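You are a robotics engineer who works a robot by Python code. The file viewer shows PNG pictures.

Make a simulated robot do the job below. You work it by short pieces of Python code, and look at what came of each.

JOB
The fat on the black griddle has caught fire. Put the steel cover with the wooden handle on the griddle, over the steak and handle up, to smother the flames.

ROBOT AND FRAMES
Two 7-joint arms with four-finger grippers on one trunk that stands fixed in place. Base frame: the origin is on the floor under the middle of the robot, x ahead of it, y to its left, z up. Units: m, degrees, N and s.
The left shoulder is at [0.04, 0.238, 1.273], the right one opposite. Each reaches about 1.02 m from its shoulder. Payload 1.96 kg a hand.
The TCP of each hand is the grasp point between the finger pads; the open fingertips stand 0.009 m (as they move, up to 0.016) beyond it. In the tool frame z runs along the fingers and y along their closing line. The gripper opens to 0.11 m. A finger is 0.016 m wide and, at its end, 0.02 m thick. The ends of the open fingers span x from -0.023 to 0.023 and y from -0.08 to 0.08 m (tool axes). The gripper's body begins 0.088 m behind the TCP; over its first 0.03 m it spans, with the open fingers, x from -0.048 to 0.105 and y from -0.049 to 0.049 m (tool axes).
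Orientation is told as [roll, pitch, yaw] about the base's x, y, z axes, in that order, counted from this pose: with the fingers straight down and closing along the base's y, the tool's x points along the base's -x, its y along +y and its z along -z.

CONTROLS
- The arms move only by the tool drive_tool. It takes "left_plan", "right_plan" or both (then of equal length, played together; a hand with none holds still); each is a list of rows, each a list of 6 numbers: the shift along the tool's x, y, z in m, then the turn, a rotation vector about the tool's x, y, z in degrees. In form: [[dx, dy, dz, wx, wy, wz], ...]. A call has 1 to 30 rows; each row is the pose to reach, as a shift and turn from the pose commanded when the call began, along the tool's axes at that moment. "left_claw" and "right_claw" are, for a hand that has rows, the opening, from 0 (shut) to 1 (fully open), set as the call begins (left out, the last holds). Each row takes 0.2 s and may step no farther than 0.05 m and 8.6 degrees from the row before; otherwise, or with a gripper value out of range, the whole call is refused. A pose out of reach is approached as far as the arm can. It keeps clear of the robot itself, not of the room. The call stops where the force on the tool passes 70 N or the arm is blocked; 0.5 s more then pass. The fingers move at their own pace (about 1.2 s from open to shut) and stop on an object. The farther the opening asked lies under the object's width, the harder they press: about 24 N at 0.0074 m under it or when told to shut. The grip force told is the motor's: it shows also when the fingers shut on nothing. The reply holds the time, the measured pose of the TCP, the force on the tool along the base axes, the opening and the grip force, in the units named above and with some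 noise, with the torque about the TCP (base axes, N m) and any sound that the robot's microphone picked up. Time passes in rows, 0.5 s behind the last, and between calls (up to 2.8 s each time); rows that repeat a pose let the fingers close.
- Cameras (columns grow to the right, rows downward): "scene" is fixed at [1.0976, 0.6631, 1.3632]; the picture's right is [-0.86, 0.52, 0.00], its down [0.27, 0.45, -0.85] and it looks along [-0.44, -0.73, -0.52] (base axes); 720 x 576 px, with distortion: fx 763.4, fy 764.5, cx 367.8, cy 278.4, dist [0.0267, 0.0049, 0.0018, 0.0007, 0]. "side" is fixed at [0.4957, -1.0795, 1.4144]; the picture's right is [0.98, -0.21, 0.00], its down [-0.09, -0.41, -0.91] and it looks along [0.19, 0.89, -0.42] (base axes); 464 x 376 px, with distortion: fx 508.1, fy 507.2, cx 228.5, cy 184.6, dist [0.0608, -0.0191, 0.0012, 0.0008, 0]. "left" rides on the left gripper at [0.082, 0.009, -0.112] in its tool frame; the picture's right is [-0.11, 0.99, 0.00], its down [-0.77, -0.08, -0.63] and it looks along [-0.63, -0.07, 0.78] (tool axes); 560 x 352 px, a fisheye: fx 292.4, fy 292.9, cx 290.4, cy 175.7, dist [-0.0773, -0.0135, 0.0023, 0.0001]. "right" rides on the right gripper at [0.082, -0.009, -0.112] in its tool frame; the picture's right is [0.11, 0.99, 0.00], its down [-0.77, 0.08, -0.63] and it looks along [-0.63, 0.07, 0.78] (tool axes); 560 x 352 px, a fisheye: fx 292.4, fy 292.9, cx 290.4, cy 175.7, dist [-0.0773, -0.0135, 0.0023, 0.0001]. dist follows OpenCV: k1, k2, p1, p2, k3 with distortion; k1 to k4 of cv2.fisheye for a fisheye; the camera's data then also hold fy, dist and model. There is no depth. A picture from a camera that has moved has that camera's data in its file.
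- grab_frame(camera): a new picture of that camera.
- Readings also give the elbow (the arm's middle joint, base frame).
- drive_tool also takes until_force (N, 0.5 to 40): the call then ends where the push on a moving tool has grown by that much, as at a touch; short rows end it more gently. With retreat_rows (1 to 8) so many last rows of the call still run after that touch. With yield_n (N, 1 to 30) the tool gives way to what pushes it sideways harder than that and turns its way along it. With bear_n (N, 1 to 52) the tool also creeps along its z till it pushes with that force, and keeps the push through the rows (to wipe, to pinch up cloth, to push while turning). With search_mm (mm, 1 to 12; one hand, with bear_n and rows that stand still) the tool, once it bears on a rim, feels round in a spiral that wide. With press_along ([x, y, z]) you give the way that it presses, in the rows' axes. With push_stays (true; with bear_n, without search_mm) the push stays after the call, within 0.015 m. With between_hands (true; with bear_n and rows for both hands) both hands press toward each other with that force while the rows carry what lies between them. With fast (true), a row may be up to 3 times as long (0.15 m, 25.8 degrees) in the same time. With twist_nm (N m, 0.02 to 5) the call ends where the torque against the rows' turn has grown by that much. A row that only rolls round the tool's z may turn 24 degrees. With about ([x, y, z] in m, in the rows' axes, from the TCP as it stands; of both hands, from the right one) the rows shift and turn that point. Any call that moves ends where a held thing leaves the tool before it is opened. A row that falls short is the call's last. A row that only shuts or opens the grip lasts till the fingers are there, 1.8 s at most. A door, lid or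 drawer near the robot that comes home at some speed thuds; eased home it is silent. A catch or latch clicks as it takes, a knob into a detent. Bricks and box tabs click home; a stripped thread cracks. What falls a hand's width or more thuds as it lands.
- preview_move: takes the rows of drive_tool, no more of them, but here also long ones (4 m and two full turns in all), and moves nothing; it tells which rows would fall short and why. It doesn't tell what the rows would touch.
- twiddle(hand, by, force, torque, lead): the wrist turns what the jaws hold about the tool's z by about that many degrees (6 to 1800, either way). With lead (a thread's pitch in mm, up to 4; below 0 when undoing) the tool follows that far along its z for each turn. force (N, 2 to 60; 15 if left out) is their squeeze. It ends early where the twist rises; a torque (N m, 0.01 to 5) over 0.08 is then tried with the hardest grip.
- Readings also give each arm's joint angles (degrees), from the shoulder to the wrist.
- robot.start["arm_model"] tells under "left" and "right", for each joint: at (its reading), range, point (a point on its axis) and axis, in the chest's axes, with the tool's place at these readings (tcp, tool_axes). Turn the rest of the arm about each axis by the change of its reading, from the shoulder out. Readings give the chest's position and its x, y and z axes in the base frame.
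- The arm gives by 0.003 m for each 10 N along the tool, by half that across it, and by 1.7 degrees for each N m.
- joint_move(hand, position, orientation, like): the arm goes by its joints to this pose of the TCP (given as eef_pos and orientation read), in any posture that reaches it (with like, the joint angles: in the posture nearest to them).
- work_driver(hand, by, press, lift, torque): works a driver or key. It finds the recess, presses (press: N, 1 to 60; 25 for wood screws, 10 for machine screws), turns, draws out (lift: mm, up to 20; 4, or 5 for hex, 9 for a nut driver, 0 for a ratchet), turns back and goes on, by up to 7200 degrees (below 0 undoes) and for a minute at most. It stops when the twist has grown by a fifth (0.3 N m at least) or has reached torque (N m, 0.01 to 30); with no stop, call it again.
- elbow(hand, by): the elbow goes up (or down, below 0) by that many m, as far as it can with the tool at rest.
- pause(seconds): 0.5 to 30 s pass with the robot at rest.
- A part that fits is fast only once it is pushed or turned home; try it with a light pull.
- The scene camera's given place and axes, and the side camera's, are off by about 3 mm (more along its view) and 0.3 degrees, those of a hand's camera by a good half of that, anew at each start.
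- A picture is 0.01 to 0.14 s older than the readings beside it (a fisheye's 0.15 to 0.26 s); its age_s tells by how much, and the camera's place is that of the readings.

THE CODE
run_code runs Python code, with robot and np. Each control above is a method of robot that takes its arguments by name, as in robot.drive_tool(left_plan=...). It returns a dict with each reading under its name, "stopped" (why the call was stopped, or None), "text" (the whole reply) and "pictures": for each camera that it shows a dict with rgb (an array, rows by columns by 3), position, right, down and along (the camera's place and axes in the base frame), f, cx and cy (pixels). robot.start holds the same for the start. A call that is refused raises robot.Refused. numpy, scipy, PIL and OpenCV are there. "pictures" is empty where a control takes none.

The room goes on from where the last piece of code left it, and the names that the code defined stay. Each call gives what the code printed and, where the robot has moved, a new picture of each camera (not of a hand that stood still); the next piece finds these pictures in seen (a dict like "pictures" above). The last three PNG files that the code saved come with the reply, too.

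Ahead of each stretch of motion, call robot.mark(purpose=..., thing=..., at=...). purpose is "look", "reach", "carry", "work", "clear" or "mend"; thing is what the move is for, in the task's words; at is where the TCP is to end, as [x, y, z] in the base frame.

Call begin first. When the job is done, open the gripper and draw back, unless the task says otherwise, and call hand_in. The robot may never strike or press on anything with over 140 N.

Request:
begin()

```text
The code runs in /workdir/runs/start0.
t: 0.0
left_eef_pos: [0.4249, 0.1393, 1.1048]
left_orientation: [-0.2, 0.1, 0.1]
left_ft_force: [-0.6, -0.4, -0.2]
left_torque: [0.0, 0.0, 0.02]
left_width: 0.1101
left_gripper_force: 0.0
left_joint angles: [91.6, 37.3, -81.1, 130.1, -123.0, 119.3, -127.1]
left_elbow: [0.4095, 0.4796, 1.2874]
right_eef_pos: [0.4897, -0.197, 1.0317]
right_orientation: [0.0, 0.0, 0.1]
right_ft_force: [-0.6, 0.0, 0.8]
right_torque: [-0.01, 0.0, -0.01]
right_width: 0.1101
right_gripper_force: 0.0
right_joint angles: [85.2, 44.3, -85.8, 121.2, -129.6, 113.1, -140.3]
right_elbow: [0.3813, -0.5229, 1.246]
chest position: [-0.0005, 0.0004, 1.2724]
chest axes: [[1.0, 0.0, 0.0], [0.0, 1.0, 0.0], [0.0, 0.0, 1.0]]
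at 0 s; pictures: scene, right, left, side
```

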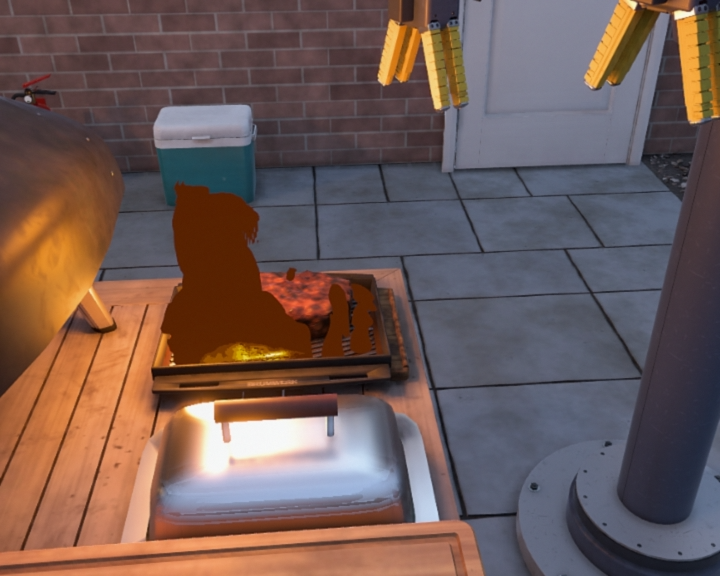

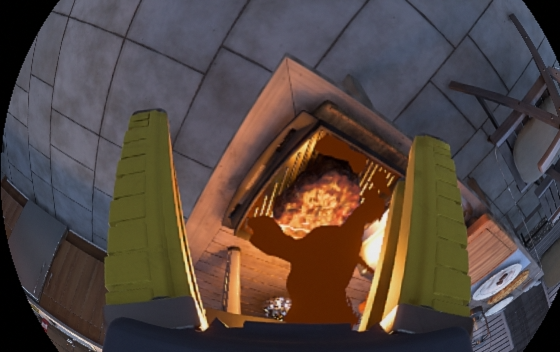

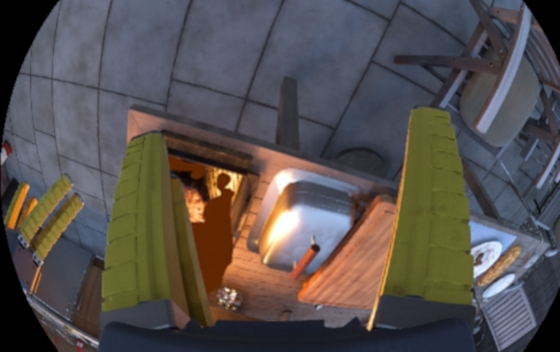

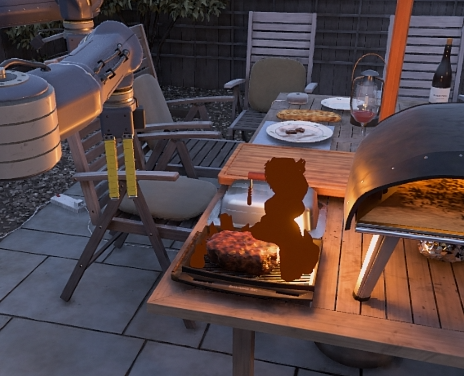

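```python
import cv2, numpy as np
from PIL import Image
S=robot.start
print(S.keys())
for k,p in S['pictures'].items():
    print(k,{a:(b if a!='rgb' else b.shape) for a,b in p.items()})
def save(p,name,sc=2,crop=None):
    im=p['rgb'] if isinstance(p,dict) else p
    if crop: im=im[crop[1]:crop[3],crop[0]:crop[2]]
    im=cv2.resize(im,None,fx=sc,fy=sc,interpolation=cv2.INTER_CUBIC)
    Image.fromarray(im).save(name)
save(S['pictures']['scene'],'a.png',3,(100,230,500,576))
save(S['pictures']['side'],'b.png',5,(140,130,380,330))
save(S['pictures']['left'],'c.png',4,(130,110,420,340))
print(S['arm_model'])
```

```text
dict_keys(['stopped', 'text', 't', 'left_eef_pos', 'left_orientation', 'left_ft_force', 'left_torque', 'left_width', 'left_gripper_force', 'left_joint angles', 'left_elbow', 'right_eef_pos', 'right_orientation', 'right_ft_force', 'right_torque', 'right_width', 'right_gripper_force', 'right_joint angles', 'right_elbow', 'chest position', 'chest axes', 'pictures', 'arm_model'])
scene {'position': array([1.0976, 0.6631, 1.3632]), 'right': array([-0.8558,  0.5173,  0.    ]), 'down': array([ 0.2707,  0.4478, -0.8521]), 'along': array([-0.4408, -0.7293, -0.5233]), 'f': 763.4, 'cx': 367.8, 'cy': 278.4, 'fy': 764.5, 'dist': array([0.0267, 0.0049, 0.0018, 0.0007, 0.    ]), 'model': 'radial', 'age_s': 0.023, 'rgb': (576, 720, 3)}
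right {'position': array([ 0.4079, -0.2055,  1.1445]), 'right': array([-0.1079,  0.9941,  0.0011]), 'down': array([0.772 , 0.0832, 0.6303]), 'along': array([ 0.6265,  0.0688, -0.7764]), 'f': 292.4, 'cx': 290.4, 'cy': 175.7, 'fy': 292.9, 'dist': array([-0.0773, -0.0135,  0.0023,  0.0001]), 'model': 'fisheye', 'age_s': 0.212, 'rgb': (352, 560, 3)}
left {'position': array([0.3437, 0.1469, 1.2175]), 'right': array([ 0.1034,  0.9947, -0.0018]), 'down': array([ 0.7739, -0.0793,  0.6282]), 'along': array([ 0.6248, -0.0663, -0.778 ]), 'f': 292.4, 'cx': 290.4, 'cy': 175.7, 'fy': 292.9, 'dist': array([-0.0773, -0.0135,  0.0023,  0.0001]), 'model': 'fisheye', 'age_s': 0.235, 'rgb': (352, 560, 3)}
side {'position': array([ 0.4957, -1.0795,  1.4144]), 'right': array([ 0.9769, -0.2138,  0.    ]), 'down': array([-0.0892, -0.4077, -0.9087]), 'along': array([ 0.1943,  0.8877, -0.4174]), 'f': 508.1, 'cx': 228.5, 'cy': 184.6, 'fy': 507.2, 'dist': array([ 0.0608, -0.0191,  0.0012,  0.0008,  0.    ]), 'model': 'radial', 'age_s': 0.048, 'rgb': (376, 464, 3)}
{'left': {'at': [91.63, 37.35, -81.05, 130.06, -122.98, 119.25, -127.08], 'range': [[-66.0, 170.0], [-23.0, 147.0], [-147.0, 147.0], [2.0, 144.0], [-164.0, 164.0], [-164.0, 164.0], [-172.0, 172.0]], 'point': [[0.04, 0.1611, 0.0], [0.04, 0.2383, 0.0], [0.1455, 0.3188, 0.003], [0.4113, 0.4808, 0.0157], [0.4379, 0.3704, 0.0329], [0.4247, 0.1389, 0.0603], [0.4246, 0.1388, 0.0053]], 'axis': [[0.0, -1.0, 0.0], [-0.0285, 0.0, 0.9996], [-0.7947, -0.6066, -0.0226], [0.1224, -0.1236, -0.9848], [0.0565, 0.9915, -0.1174], [0.6903, 0.5242, 0.4987], [0.0013, 0.0011, 1.0]], 'slides': [False, False, False, False, False, False, False], 'tcp': [0.4244, 0.1386, -0.1675], 'tool_axes': [[-1.0, -0.0023, 0.0013], [-0.0023, 1.0, -0.0011], [-0.0013, -0.0011, -1.0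]]}, 'right': {'at': [85.2, 44.31, -85.8, 121.25, -129.61, 113.06, -140.35], 'range': [[-66.0, 170.0], [-23.0, 147.0], [-147.0, 147.0], [2.0, 144.0], [-164.0, 164.0], [-164.0, 164.0], [-172.0, 172.0]], 'point': [[0.04, -0.1611, 0.0], [0.04, -0.2383, 0.0], [0.1347, -0.3311, -0.008], [0.3787, -0.5238, -0.026], [0.436, -0.4245, -0.0227], [0.4895, -0.1973, -0.0125], [0.4895, -0.1973, -0.0675]], 'axis': [[0.0, -1.0, 0.0], [-0.0837, 0.0, -0.9965], [0.713, -0.6986, -0.0599], [0.0325, -0.0524, 0.9981], [0.2289, 0.9725, 0.0436], [-0.5525, 0.6668, -0.5001], [0.0001, 0.0001, -1.0]], 'slides': [False, False, False, False, False, False, False], 'tcp': [0.4895, -0.1973, -0.2403], 'tool_axes': [[-1.0, 0.0001, -0.0001], [0.0001, 1.0, 0.0001], [0.0001, 0.0001, -1.0]]}}
at 0 s; pictures: a.png, b.png, c.png
```

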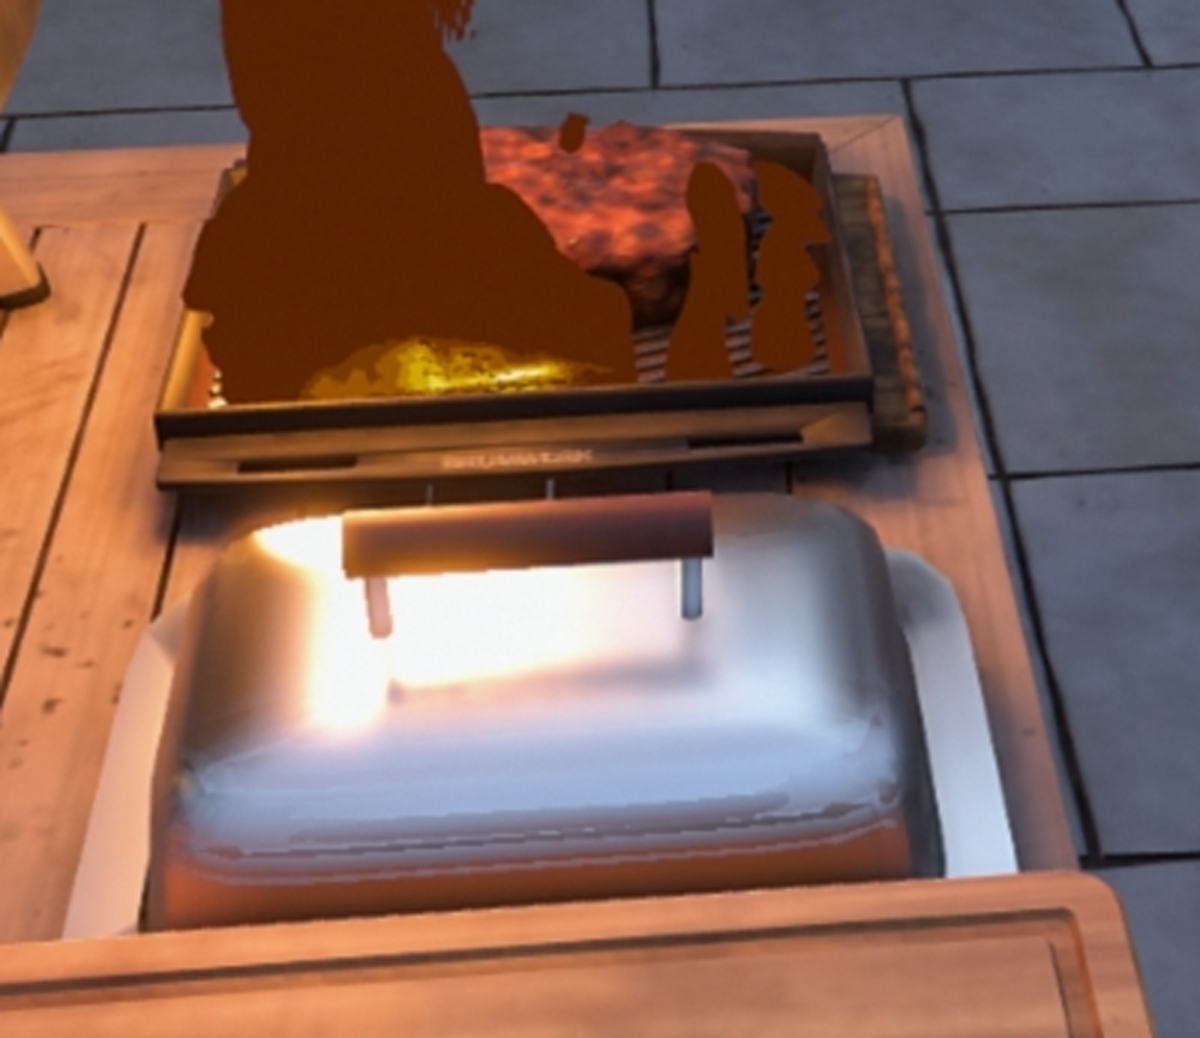

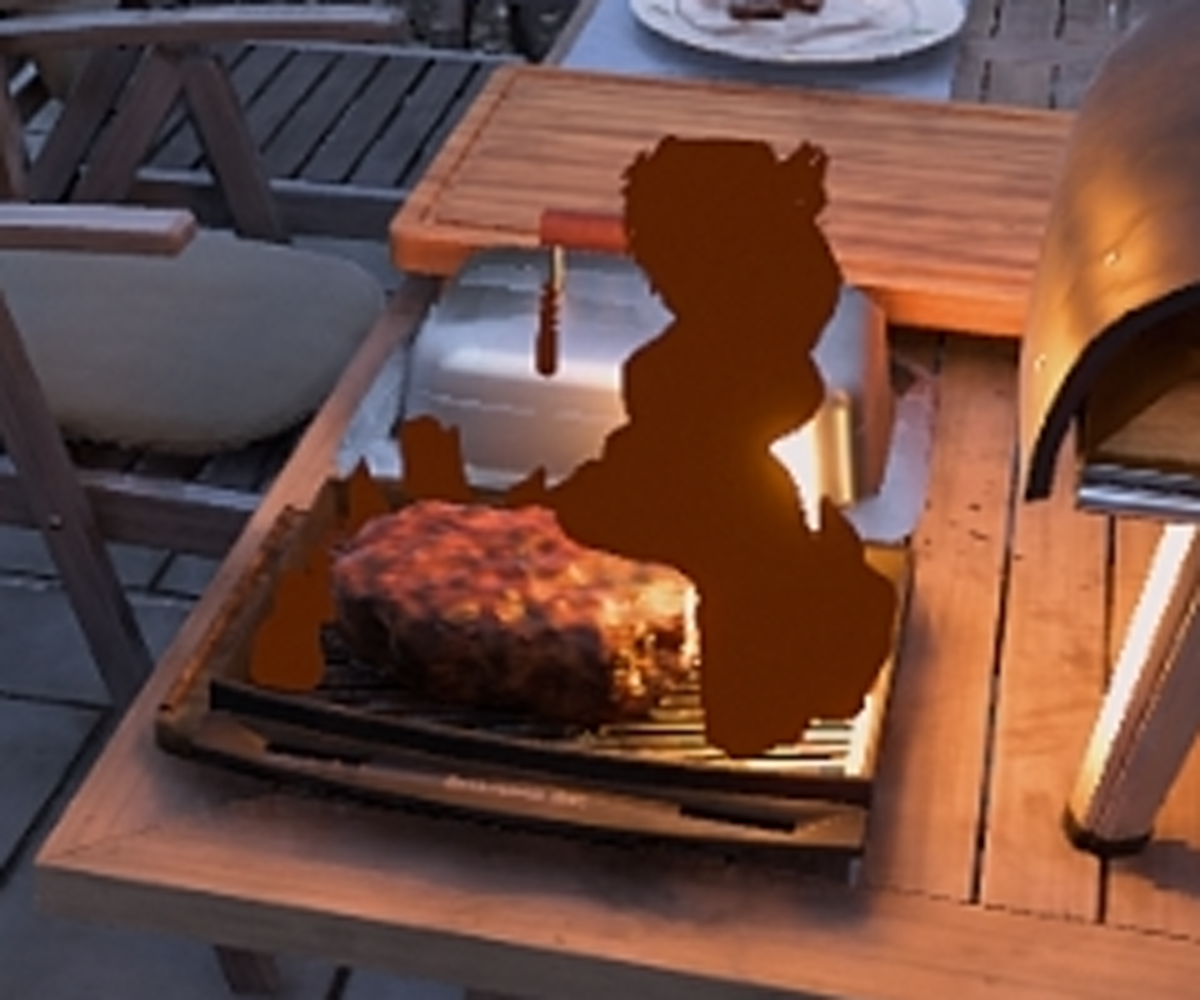

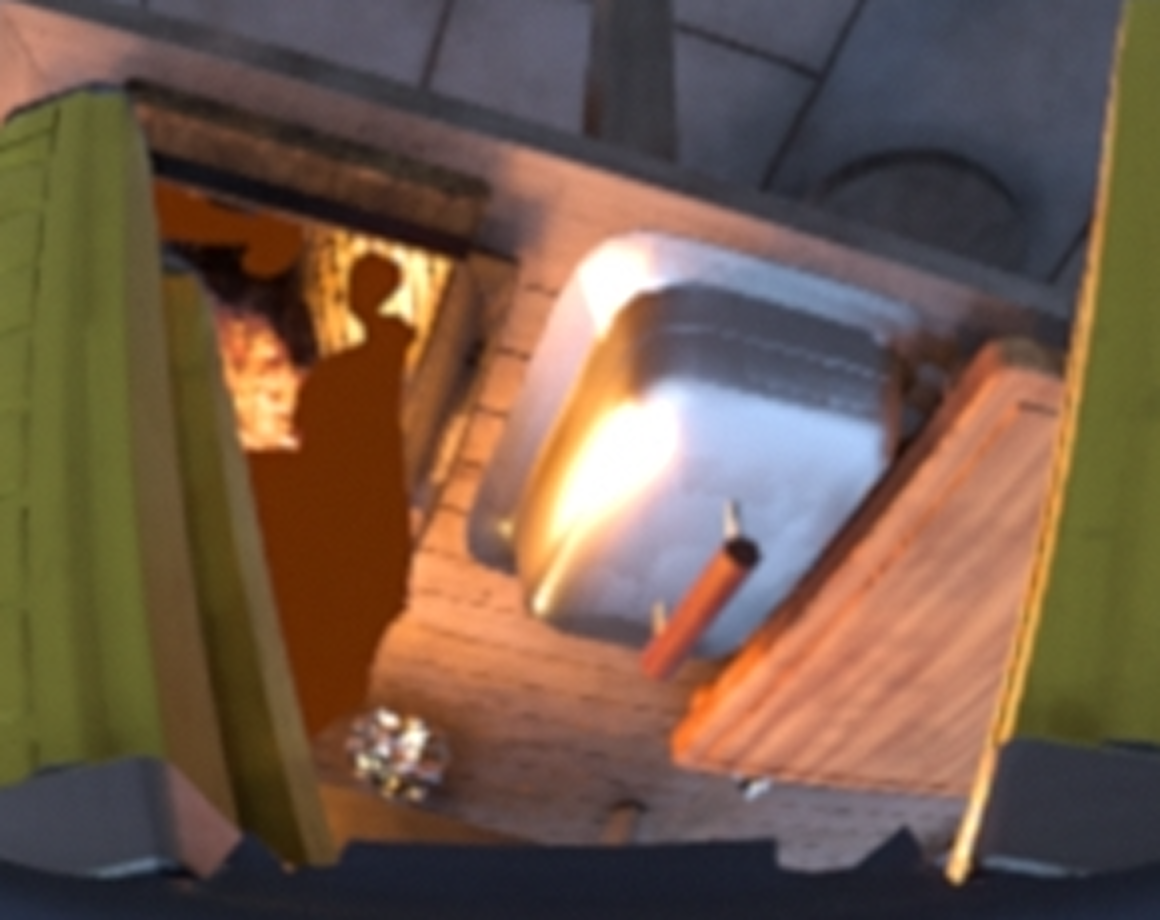

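```python
from scipy.optimize import least_squares
from scipy.spatial.transform import Rotation as Rot
def K(p): return np.array([[p['f'],0,p['cx']],[0,p.get('fy',p['f']),p['cy']],[0,0,1.]])
def RC(p): return np.array([p['right'],p['down'],p['along']])
def ray(p,uv):
    uv=np.array(uv,float).reshape(1,1,2)
    if p['model']=='fisheye': n=cv2.fisheye.undistortPoints(uv,K(p),np.array(p['dist'],float).reshape(4,1)).ravel()
    else: n=cv2.undistortPoints(uv,K(p),np.array(p['dist'],float)).ravel()
    d=RC(p).T@np.array([n[0],n[1],1.]); return np.array(p['position']),d/np.linalg.norm(d)
def proj(p,X):
    X=np.atleast_2d(np.array(X,float)); c=(X-p['position'])@RC(p).T
    if p['model']=='fisheye':
        r=np.hypot(c[:,0],c[:,1]); th=np.arctan2(r,c[:,2]); k=p['dist']
        td=th*(1+k[0]*th**2+k[1]*th**4+k[2]*th**6+k[3]*th**8)
        uv=np.stack([p['f']*td*c[:,0]/r+p['cx'],p['fy']*td*c[:,1]/r+p['cy']],1)
    else:
        uv=cv2.projectPoints(c,np.zeros(3),np.zeros(3),K(p),np.array(p['dist'],float))[0].reshape(-1,2)
    return uv
def tri(obs):
    A=np.zeros((3,3));b=np.zeros(3)
    for p,uv in obs:
        o,d=ray(p,uv);M=np.eye(3)-np.outer(d,d);A+=M;b+=M@o
    X=np.linalg.solve(A,b)
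    return X.round(4),[ (proj(p,X)[0]-uv).round(1) for p,uv in obs]
def onz(p,uv,z):
    o,d=ray(p,uv);return (o+d*(z-o[2])/d[2]).round(4)
P=S['pictures'];sc,sd,L0,R0=P['scene'],P['side'],P['left'],P['right']
def un(uv,s,o): return ((uv[0]+.5)/s-.5+o[0],(uv[1]+.5)/s-.5+o[1])
A=lambda u,v:un((u,v),3,(100,230));B=lambda u,v:un((u,v),5,(140,130));C=lambda u,v:un((u,v),4,(130,110))
print('table corner',tri([(sc,A(900,115)),(sd,B(37,862)),(R0,(287,57))]))
print('handle near end',tri([(sc,A(712,523)),(sd,B(543,228)),(L0,C(741,552))]))
print('handle far end',tri([(sc,A(343,545)),(L0,C(652,668))]))
print('post near base',tri([(sc,A(692,617)),(L0,C(731,502))]))
print('post far base',tri([(sc,A(381,636)),(L0,C(659,604))]))
print('board corner',tri([(sc,A(1100,875)),(sd,B(392,228)),(L0,C(1000,362))]))
save(R0,'a.png',4,(190,40,440,330))
save(sd,'b.png',3)
save(sc,'c.png',2)
```

```text
table corner (array([ 0.517 , -0.1978,  0.7465]), [array([ 0.7, -0.5]), array([1.2, 0.1]), array([ 0.1, -0.9])])
handle near end (array([0.8211, 0.1476, 0.8597]), [array([ 0.7, -1.5]), array([0.7, 0.2]), array([ 0.5, -0.5])])
handle far end (array([0.9312, 0.0919, 0.8589]), [array([-1.5, -1.8]), array([ 0.6, -0.7])])
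post near base (array([0.8299, 0.144 , 0.8188]), [array([-1.1, -1. ]), array([ 0.5, -0.5])])
post far base (array([0.9236, 0.0967, 0.8182]), [array([-1.1, -1.3]), array([ 0.5, -0.5])])
board corner (array([0.7645, 0.2907, 0.8001]), [array([ 0.9, -2.8]), array([0.4, 1.3]), array([1.4, 0.8])])
at 0 s; pictures: a.png, b.png, c.png
```

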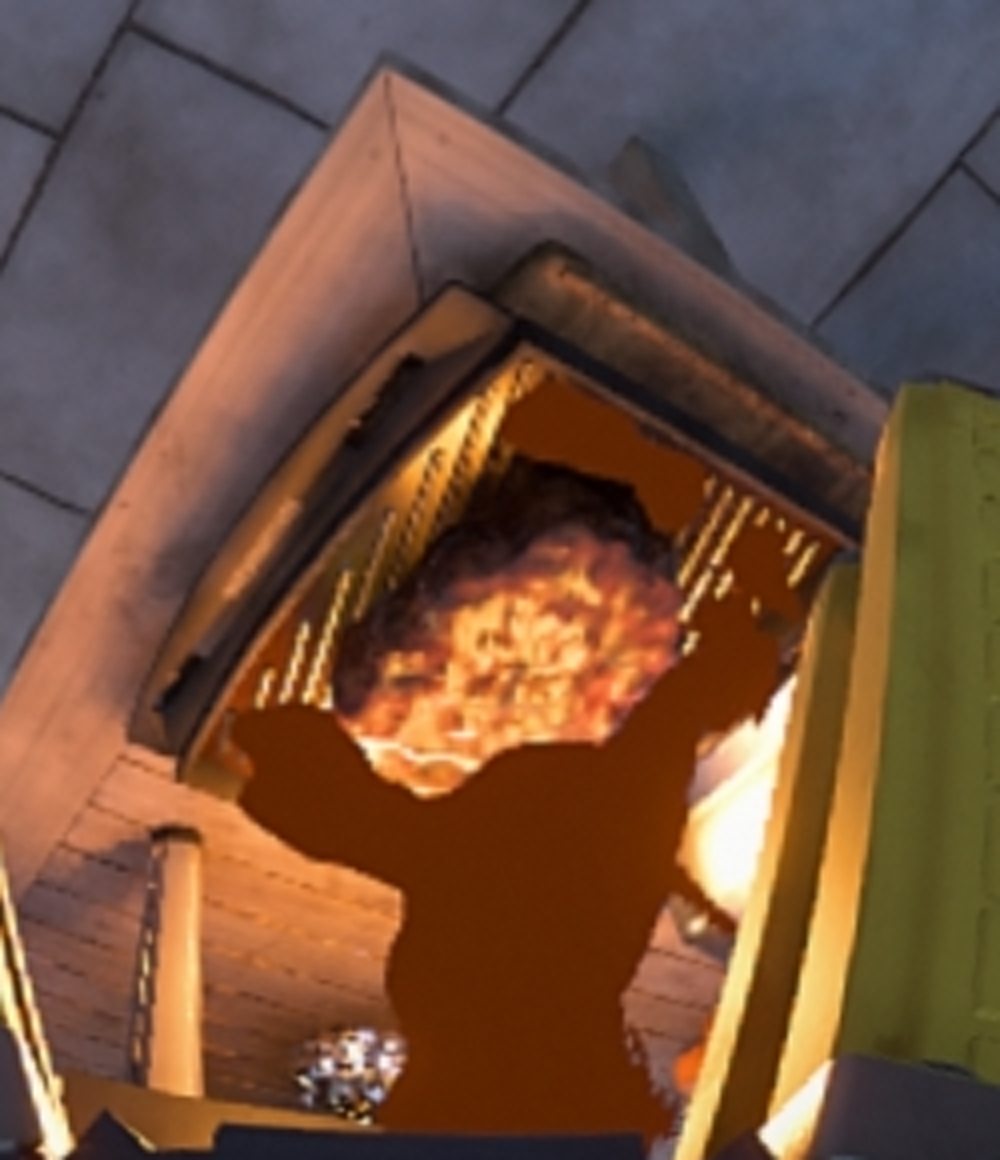

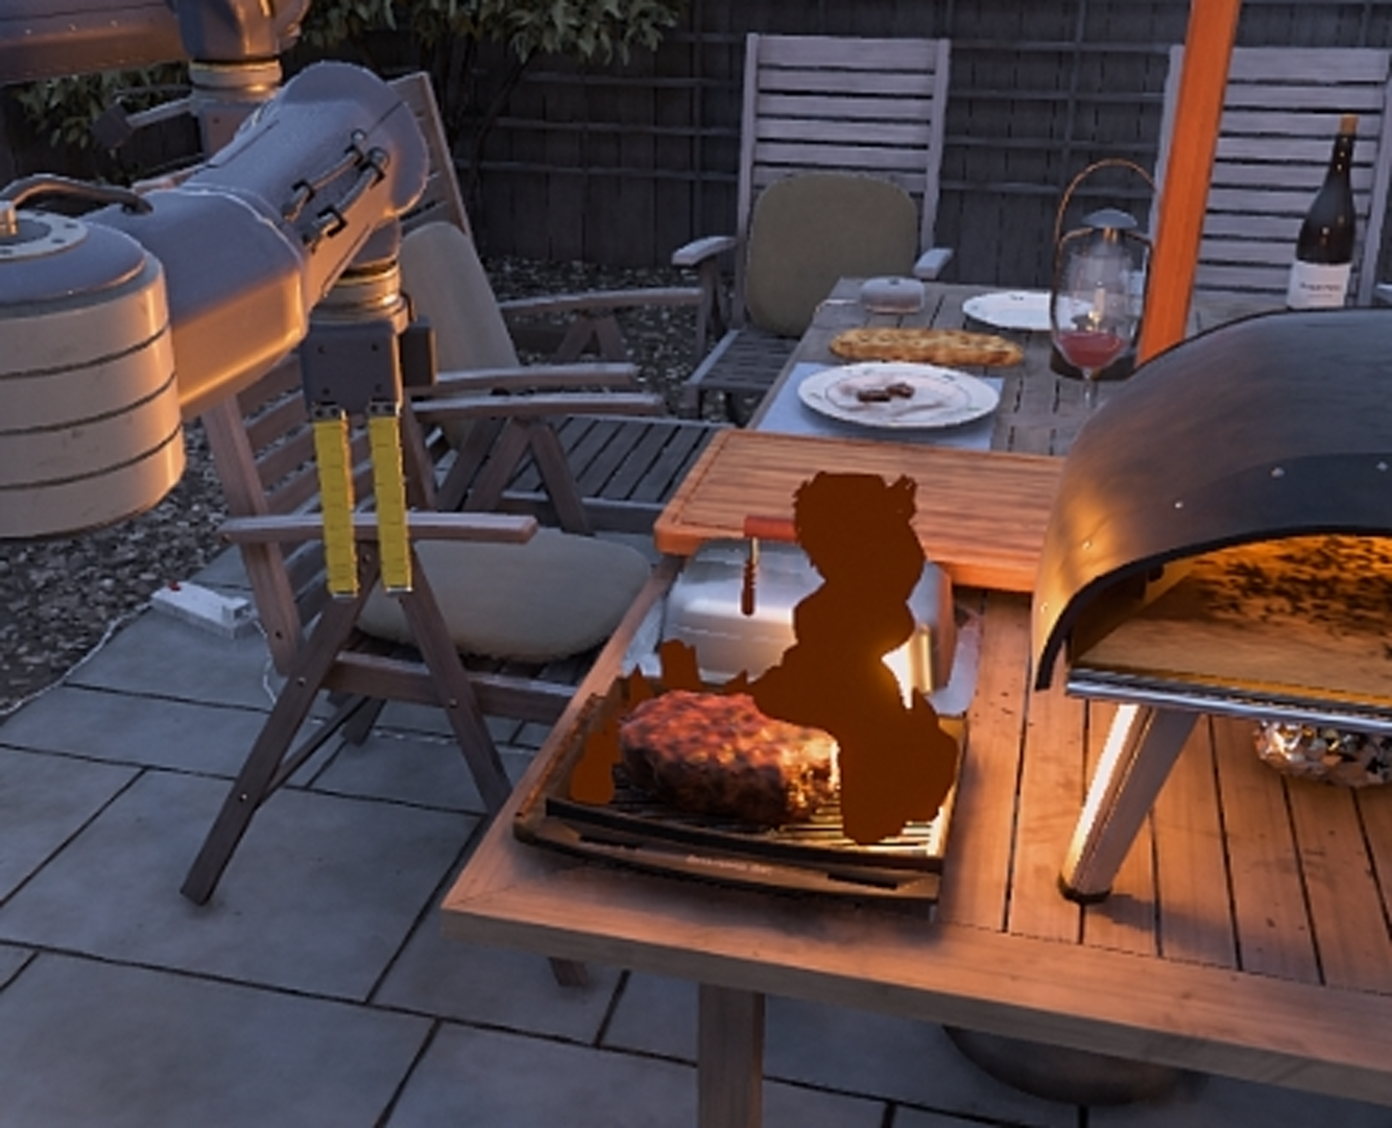

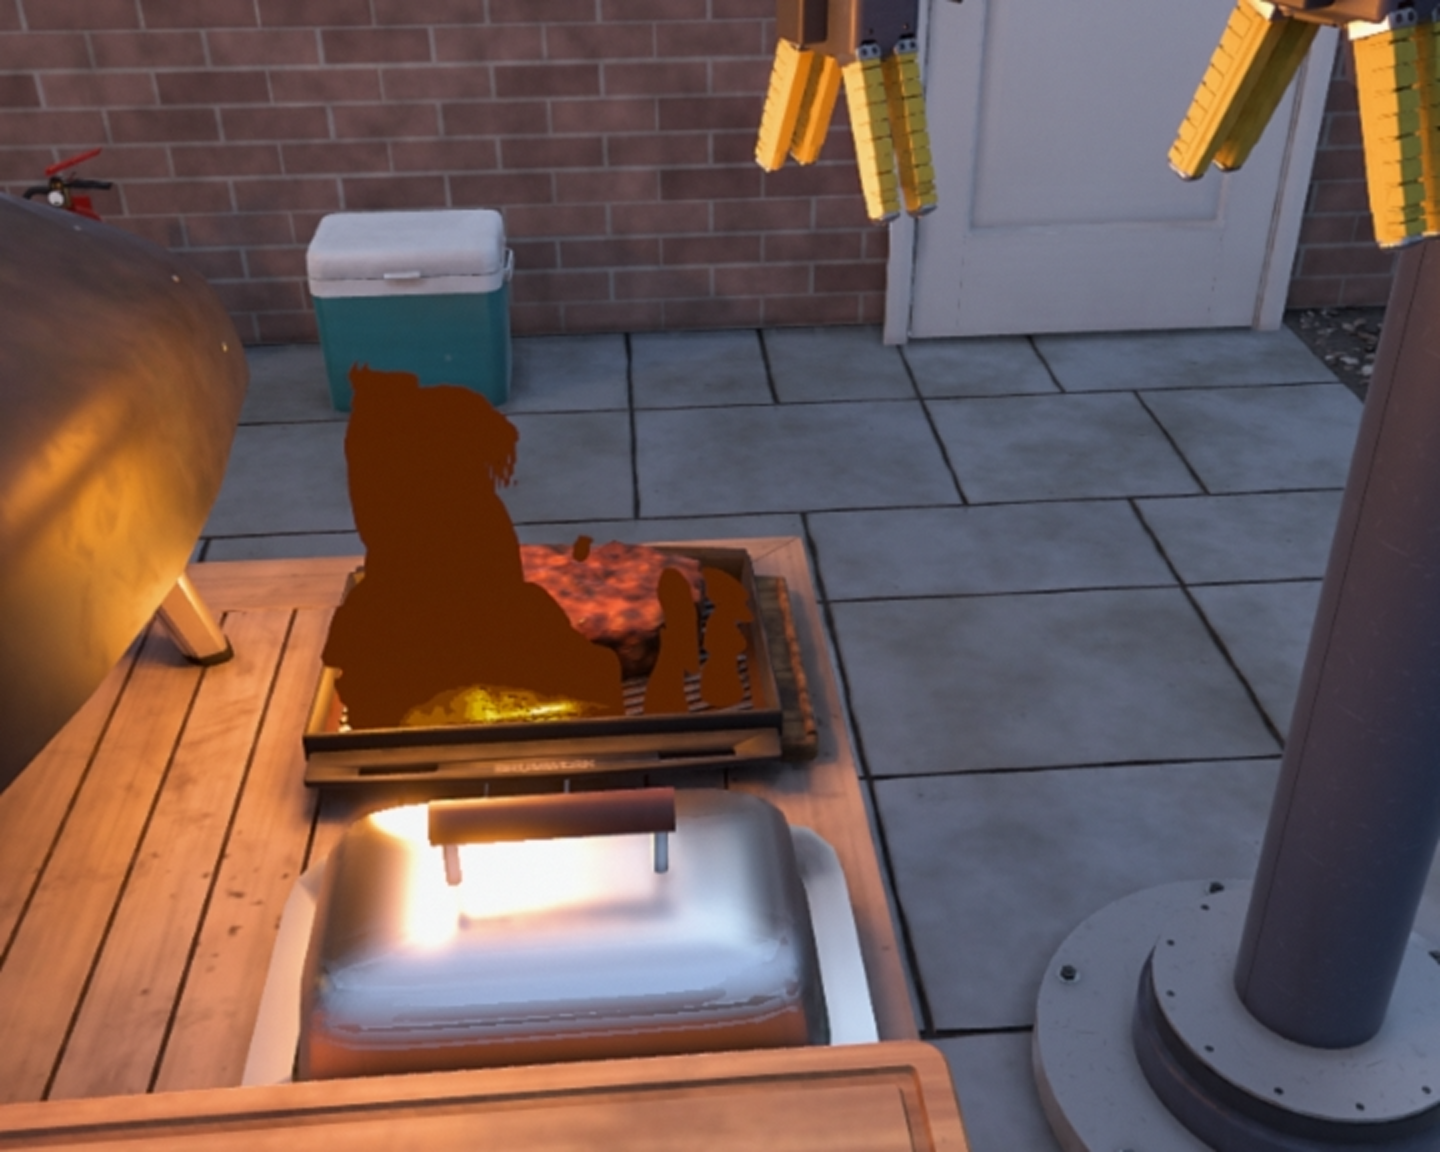

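```python
D=lambda u,v:un((u,v),4,(190,40))
yaw=np.radians(-27);U=np.array([np.cos(yaw),np.sin(yaw),0]);V=np.array([-np.sin(yaw),np.cos(yaw),0]);Z=np.array([0,0,1.])
def tv(X): X=np.array(X);return np.array([X@U,X@V,X[2]]).round(4)
def W(u,v,z): return u*U+v*V+z*Z
def ortho(p,z,u0=0.5,u1=1.0,v0=0.0,v1=0.75,s=1400):
    uu,vv=np.meshgrid(np.arange(u0,u1,1/s),np.arange(v1,v0,-1/s))
    X=uu.reshape(-1,1)*U+vv.reshape(-1,1)*V+z*Z
    m=proj(p,X).reshape(uu.shape+(2,)).astype(np.float32)
    im=cv2.remap(p['rgb'],m[...,0],m[...,1],cv2.INTER_CUBIC)
    for u in np.arange(np.ceil(u0*20)/20,u1,0.05):
        for v in np.arange(np.ceil(v0*20)/20,v1,0.05):
            cv2.circle(im,(int(round((u-u0)*s)),int(round((v1-v)*s))),1,(0,255,0),-1)
        cv2.putText(im,'%.2f'%u,(int((u-u0)*s)-12,12),0,0.4,(0,255,0))
    for v in np.arange(np.ceil(v0*20)/20,v1,0.05): cv2.putText(im,'%.2f'%v,(0,int((v1-v)*s)+4),0,0.4,(0,255,0))
    return im
def T(n,obs):
    X,e=tri(obs);print(n,X,tv(X),e);return X
T('table corner',[(sc,A(900,115)),(sd,B(37,862)),(R0,D(385,68))])
T('handle near',[(sc,A(712,523)),(sd,B(543,228)),(L0,C(741,552))])
T('handle far',[(sc,A(343,545)),(L0,C(652,668))])
T('board corner',[(sc,A(1100,875)),(sd,B(392,228)),(L0,C(1000,362))])
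T('griddle rim u-v-',[(sc,A(820,133)),(sd,B(211,680)),(R0,D(522,340))])
T('griddle rim u+v-',[(sc,A(224,170)),(sd,B(870,782)),(R0,D(180,778))])
T('griddle rim u+v+',[(sc,A(155,412)),(sd,B(912,545))])
T('griddle rim u-v+',[(sc,A(873,376)),(L0,C(455,258)),(sd,B(333,478))])
Image.fromarray(np.hstack([ortho(sc,0.748),ortho(L0,0.748)])).save('a.png')
Image.fromarray(np.hstack([ortho(sc,0.80),ortho(L0,0.80)])).save('b.png')
Image.fromarray(np.hstack([ortho(sd,0.748),ortho(sd,0.80)])).save('c.png')
```

```text
table corner [ 0.5168 -0.1988  0.7465] [0.5507 0.0575 0.7465] [array([ 0.5, -0.8]), array([1.1, 0.4]), array([ 0.6, -0.7])]
handle near [0.8211 0.1476 0.8597] [0.6646 0.5043 0.8597] [array([ 0.7, -1.5]), array([0.7, 0.2]), array([ 0.5, -0.5])]
handle far [0.9312 0.0919 0.8589] [0.788  0.5046 0.8589] [array([-1.5, -1.8]), array([ 0.6, -0.7])]
board corner [0.7645 0.2907 0.8001] [0.5492 0.6061 0.8001] [array([ 0.9, -2.8]), array([0.4, 1.3]), array([1.4, 0.8])]
griddle rim u-v- [ 0.5988 -0.1433  0.7891] [0.5986 0.1442 0.7891] [array([ 1.5, -0.4]), array([1.2, 0.1]), array([-0.3, -0.4])]
griddle rim u+v- [ 0.8555 -0.2668  0.7846] [0.8834 0.1507 0.7846] [array([ 1.1, -0. ]), array([ 1. , -0.4]), array([-0.1, -0.5])]
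griddle rim u+v+ [ 0.9412 -0.0981  0.7882] [0.8832 0.3399 0.7882] [array([ 1.5, -0. ]), array([ 0.8, -0. ])]
griddle rim u-v+ [0.679  0.0241 0.7857] [0.5941 0.3297 0.7857] [array([-0.7, -2.3]), array([1.7, 0.5]), array([-0.3,  1.1])]
at 0 s; pictures: a.png, b.png, c.png
```

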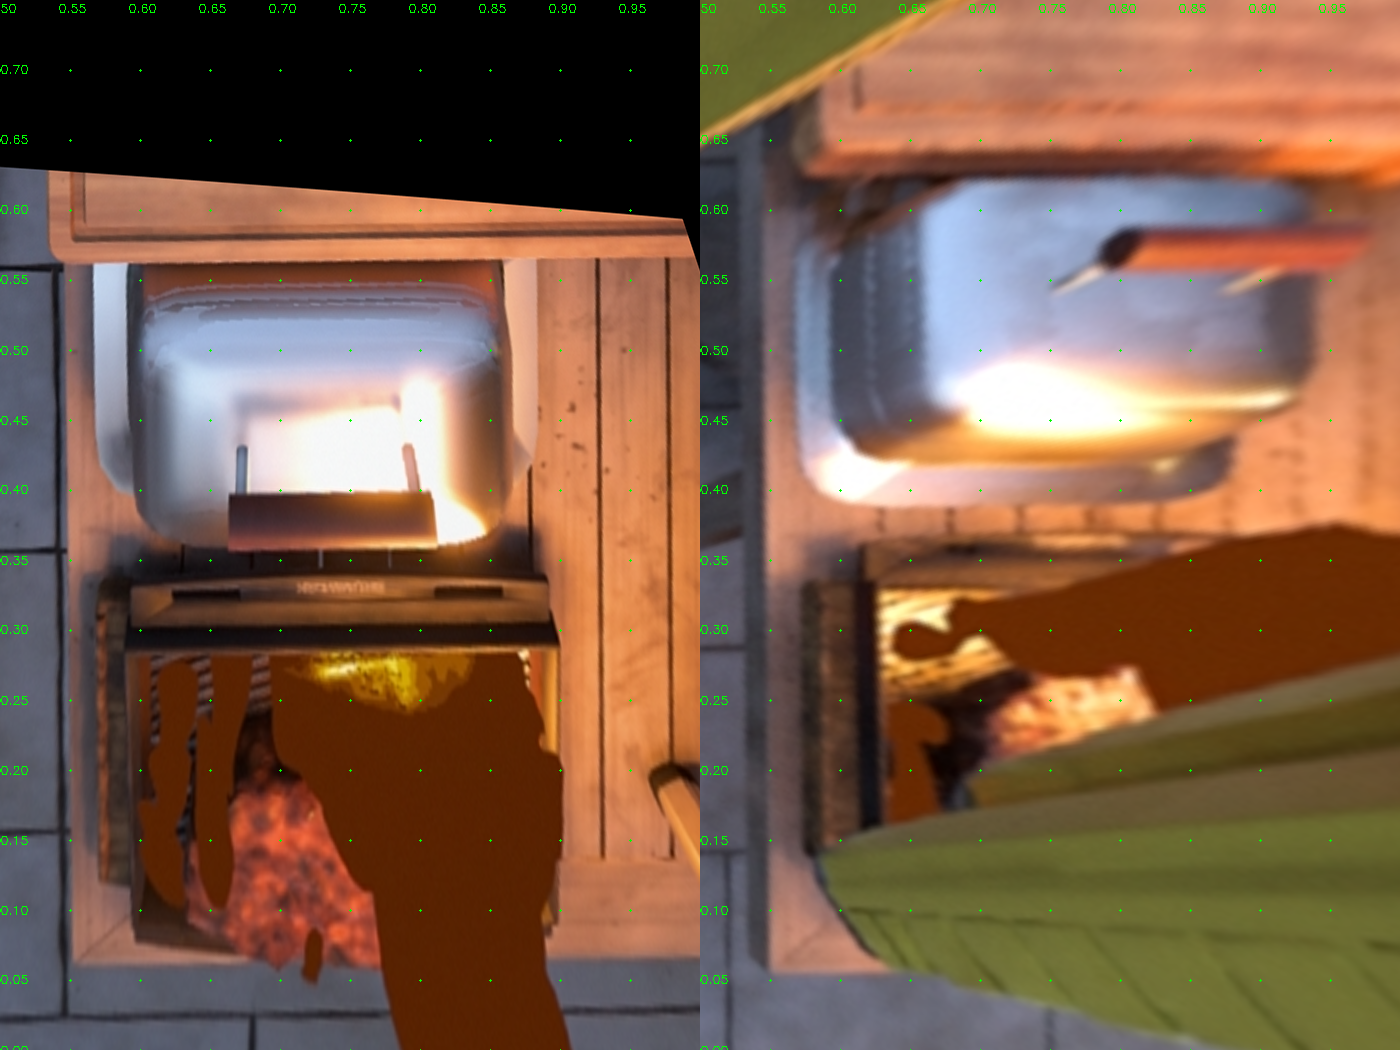

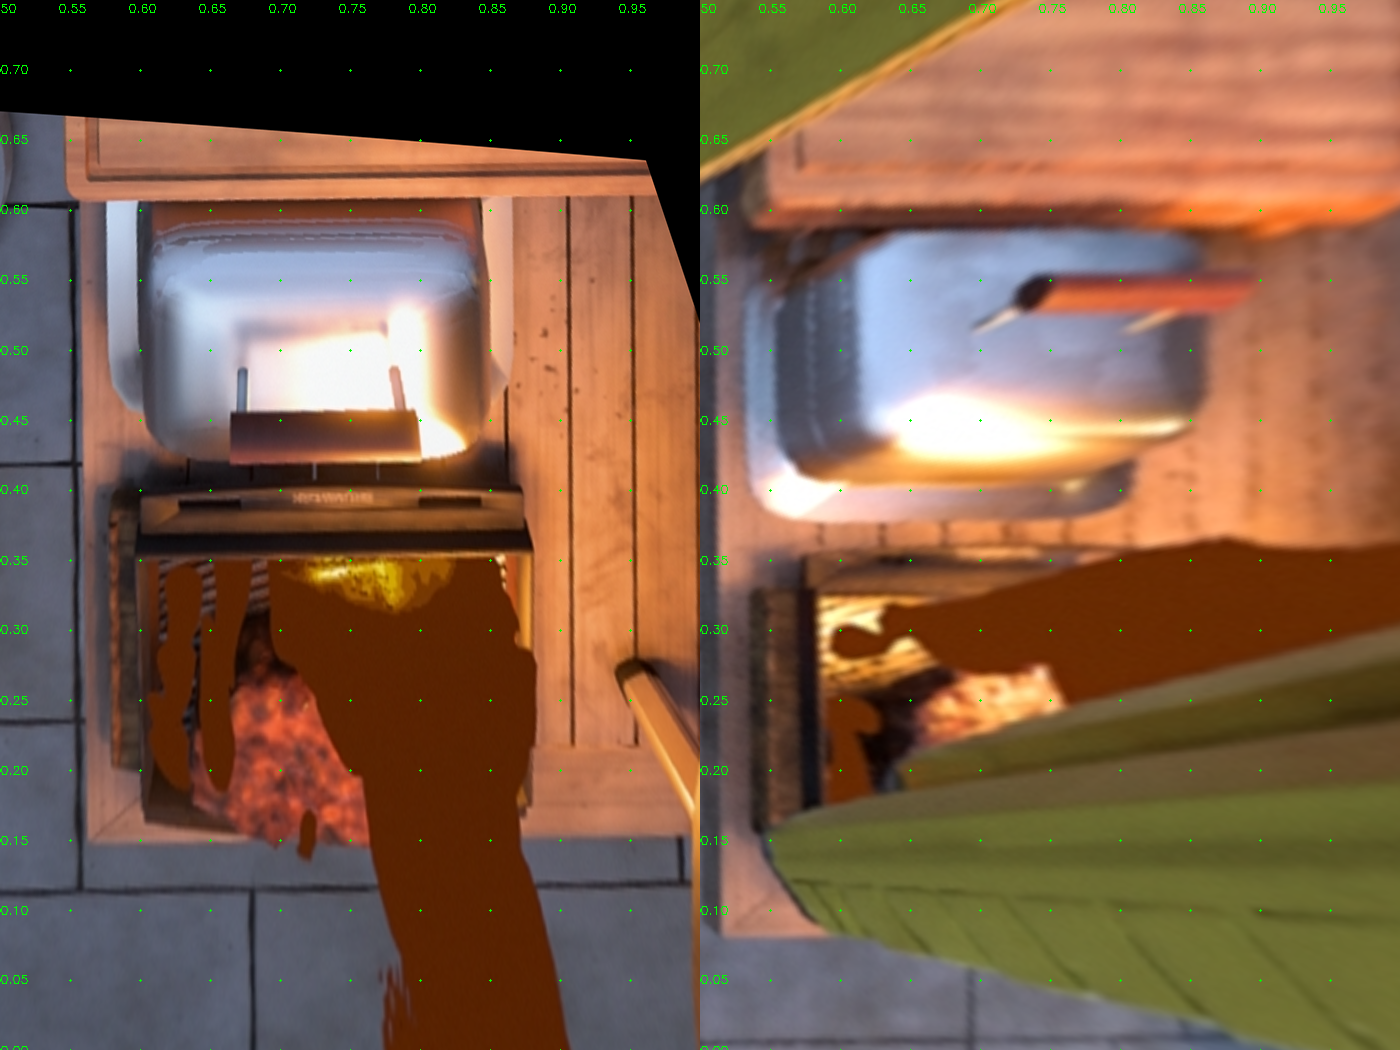

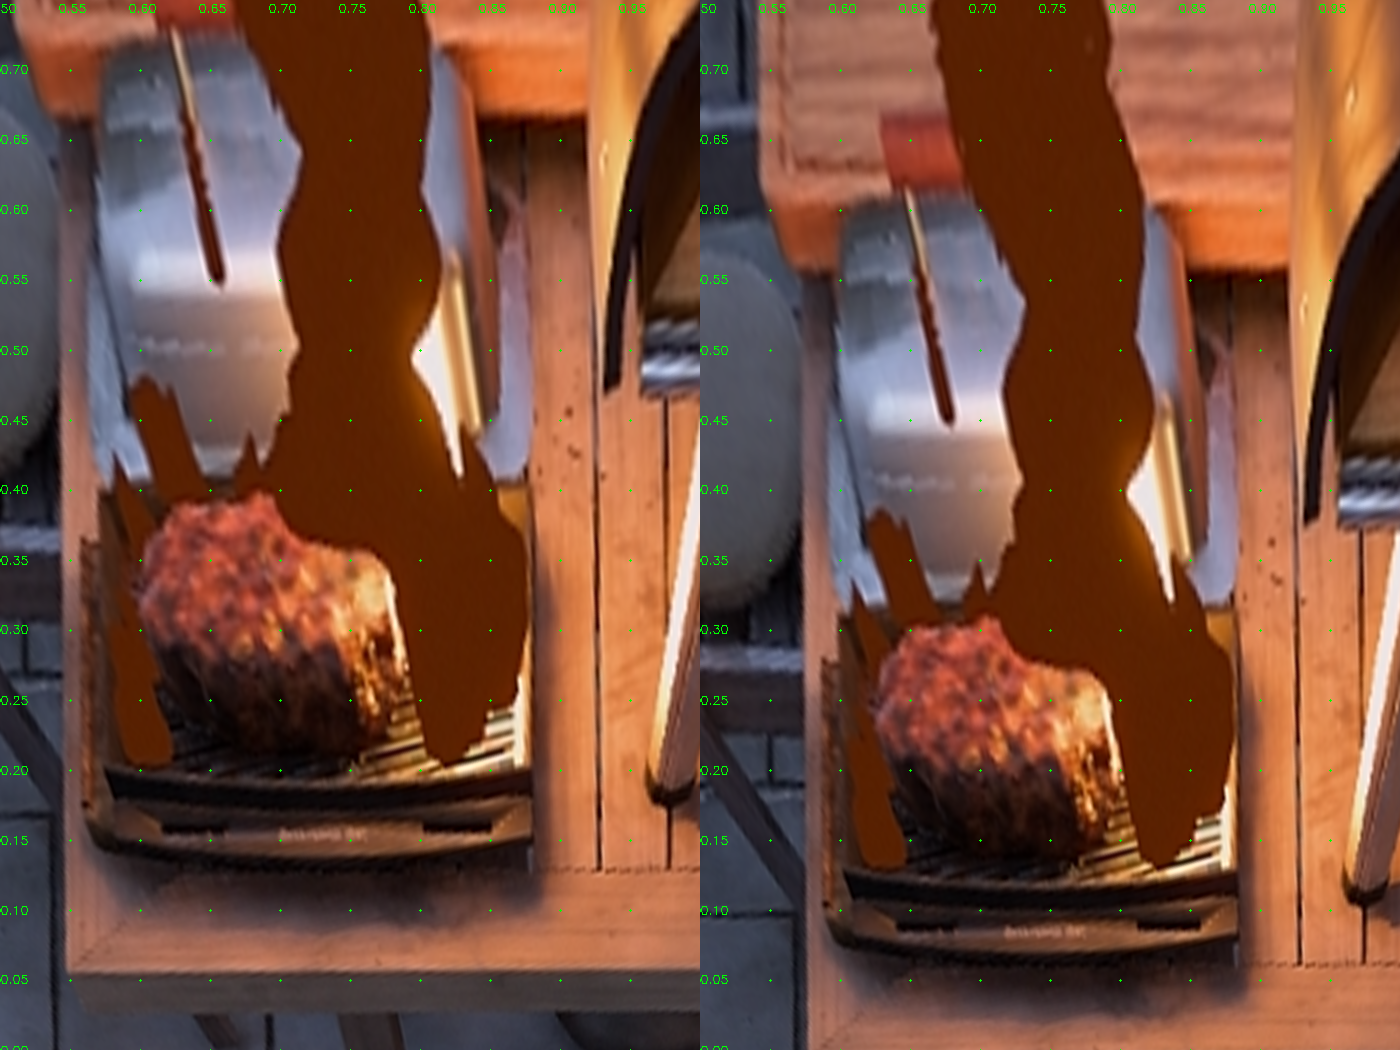

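```python
F={c:[] for c in ['scene','side','left','right']}
for i in range(3):
    for c in F:
        r=robot.grab_frame(camera=c)
        F[c].append(r['pictures'][c])
    print(r.get('t'),r['text'][:100])
def avg(c):
    p=dict(F[c][0]);p['rgb']=np.mean([q['rgb'] for q in F[c]+[P[c]]],0).astype(np.uint8);return p
M={c:avg(c) for c in F}
kw=dict(u0=0.54,u1=0.94,v0=0.08,v1=0.42,s=1800)
Image.fromarray(np.vstack([np.hstack([ortho(M['scene'],0.787,**kw),ortho(M['side'],0.787,**kw)]),np.hstack([ortho(M['left'],0.787,**kw),ortho(M['right'],0.787,**kw)])])).save('a.png')
save(M['side'],'b.png',9,(200,135,360,255))
save(M['left'],'c.png',7,(230,155,410,325))
```

```text
None taken
None taken
None taken
at 0 s; pictures: a.png, b.png, c.png
```

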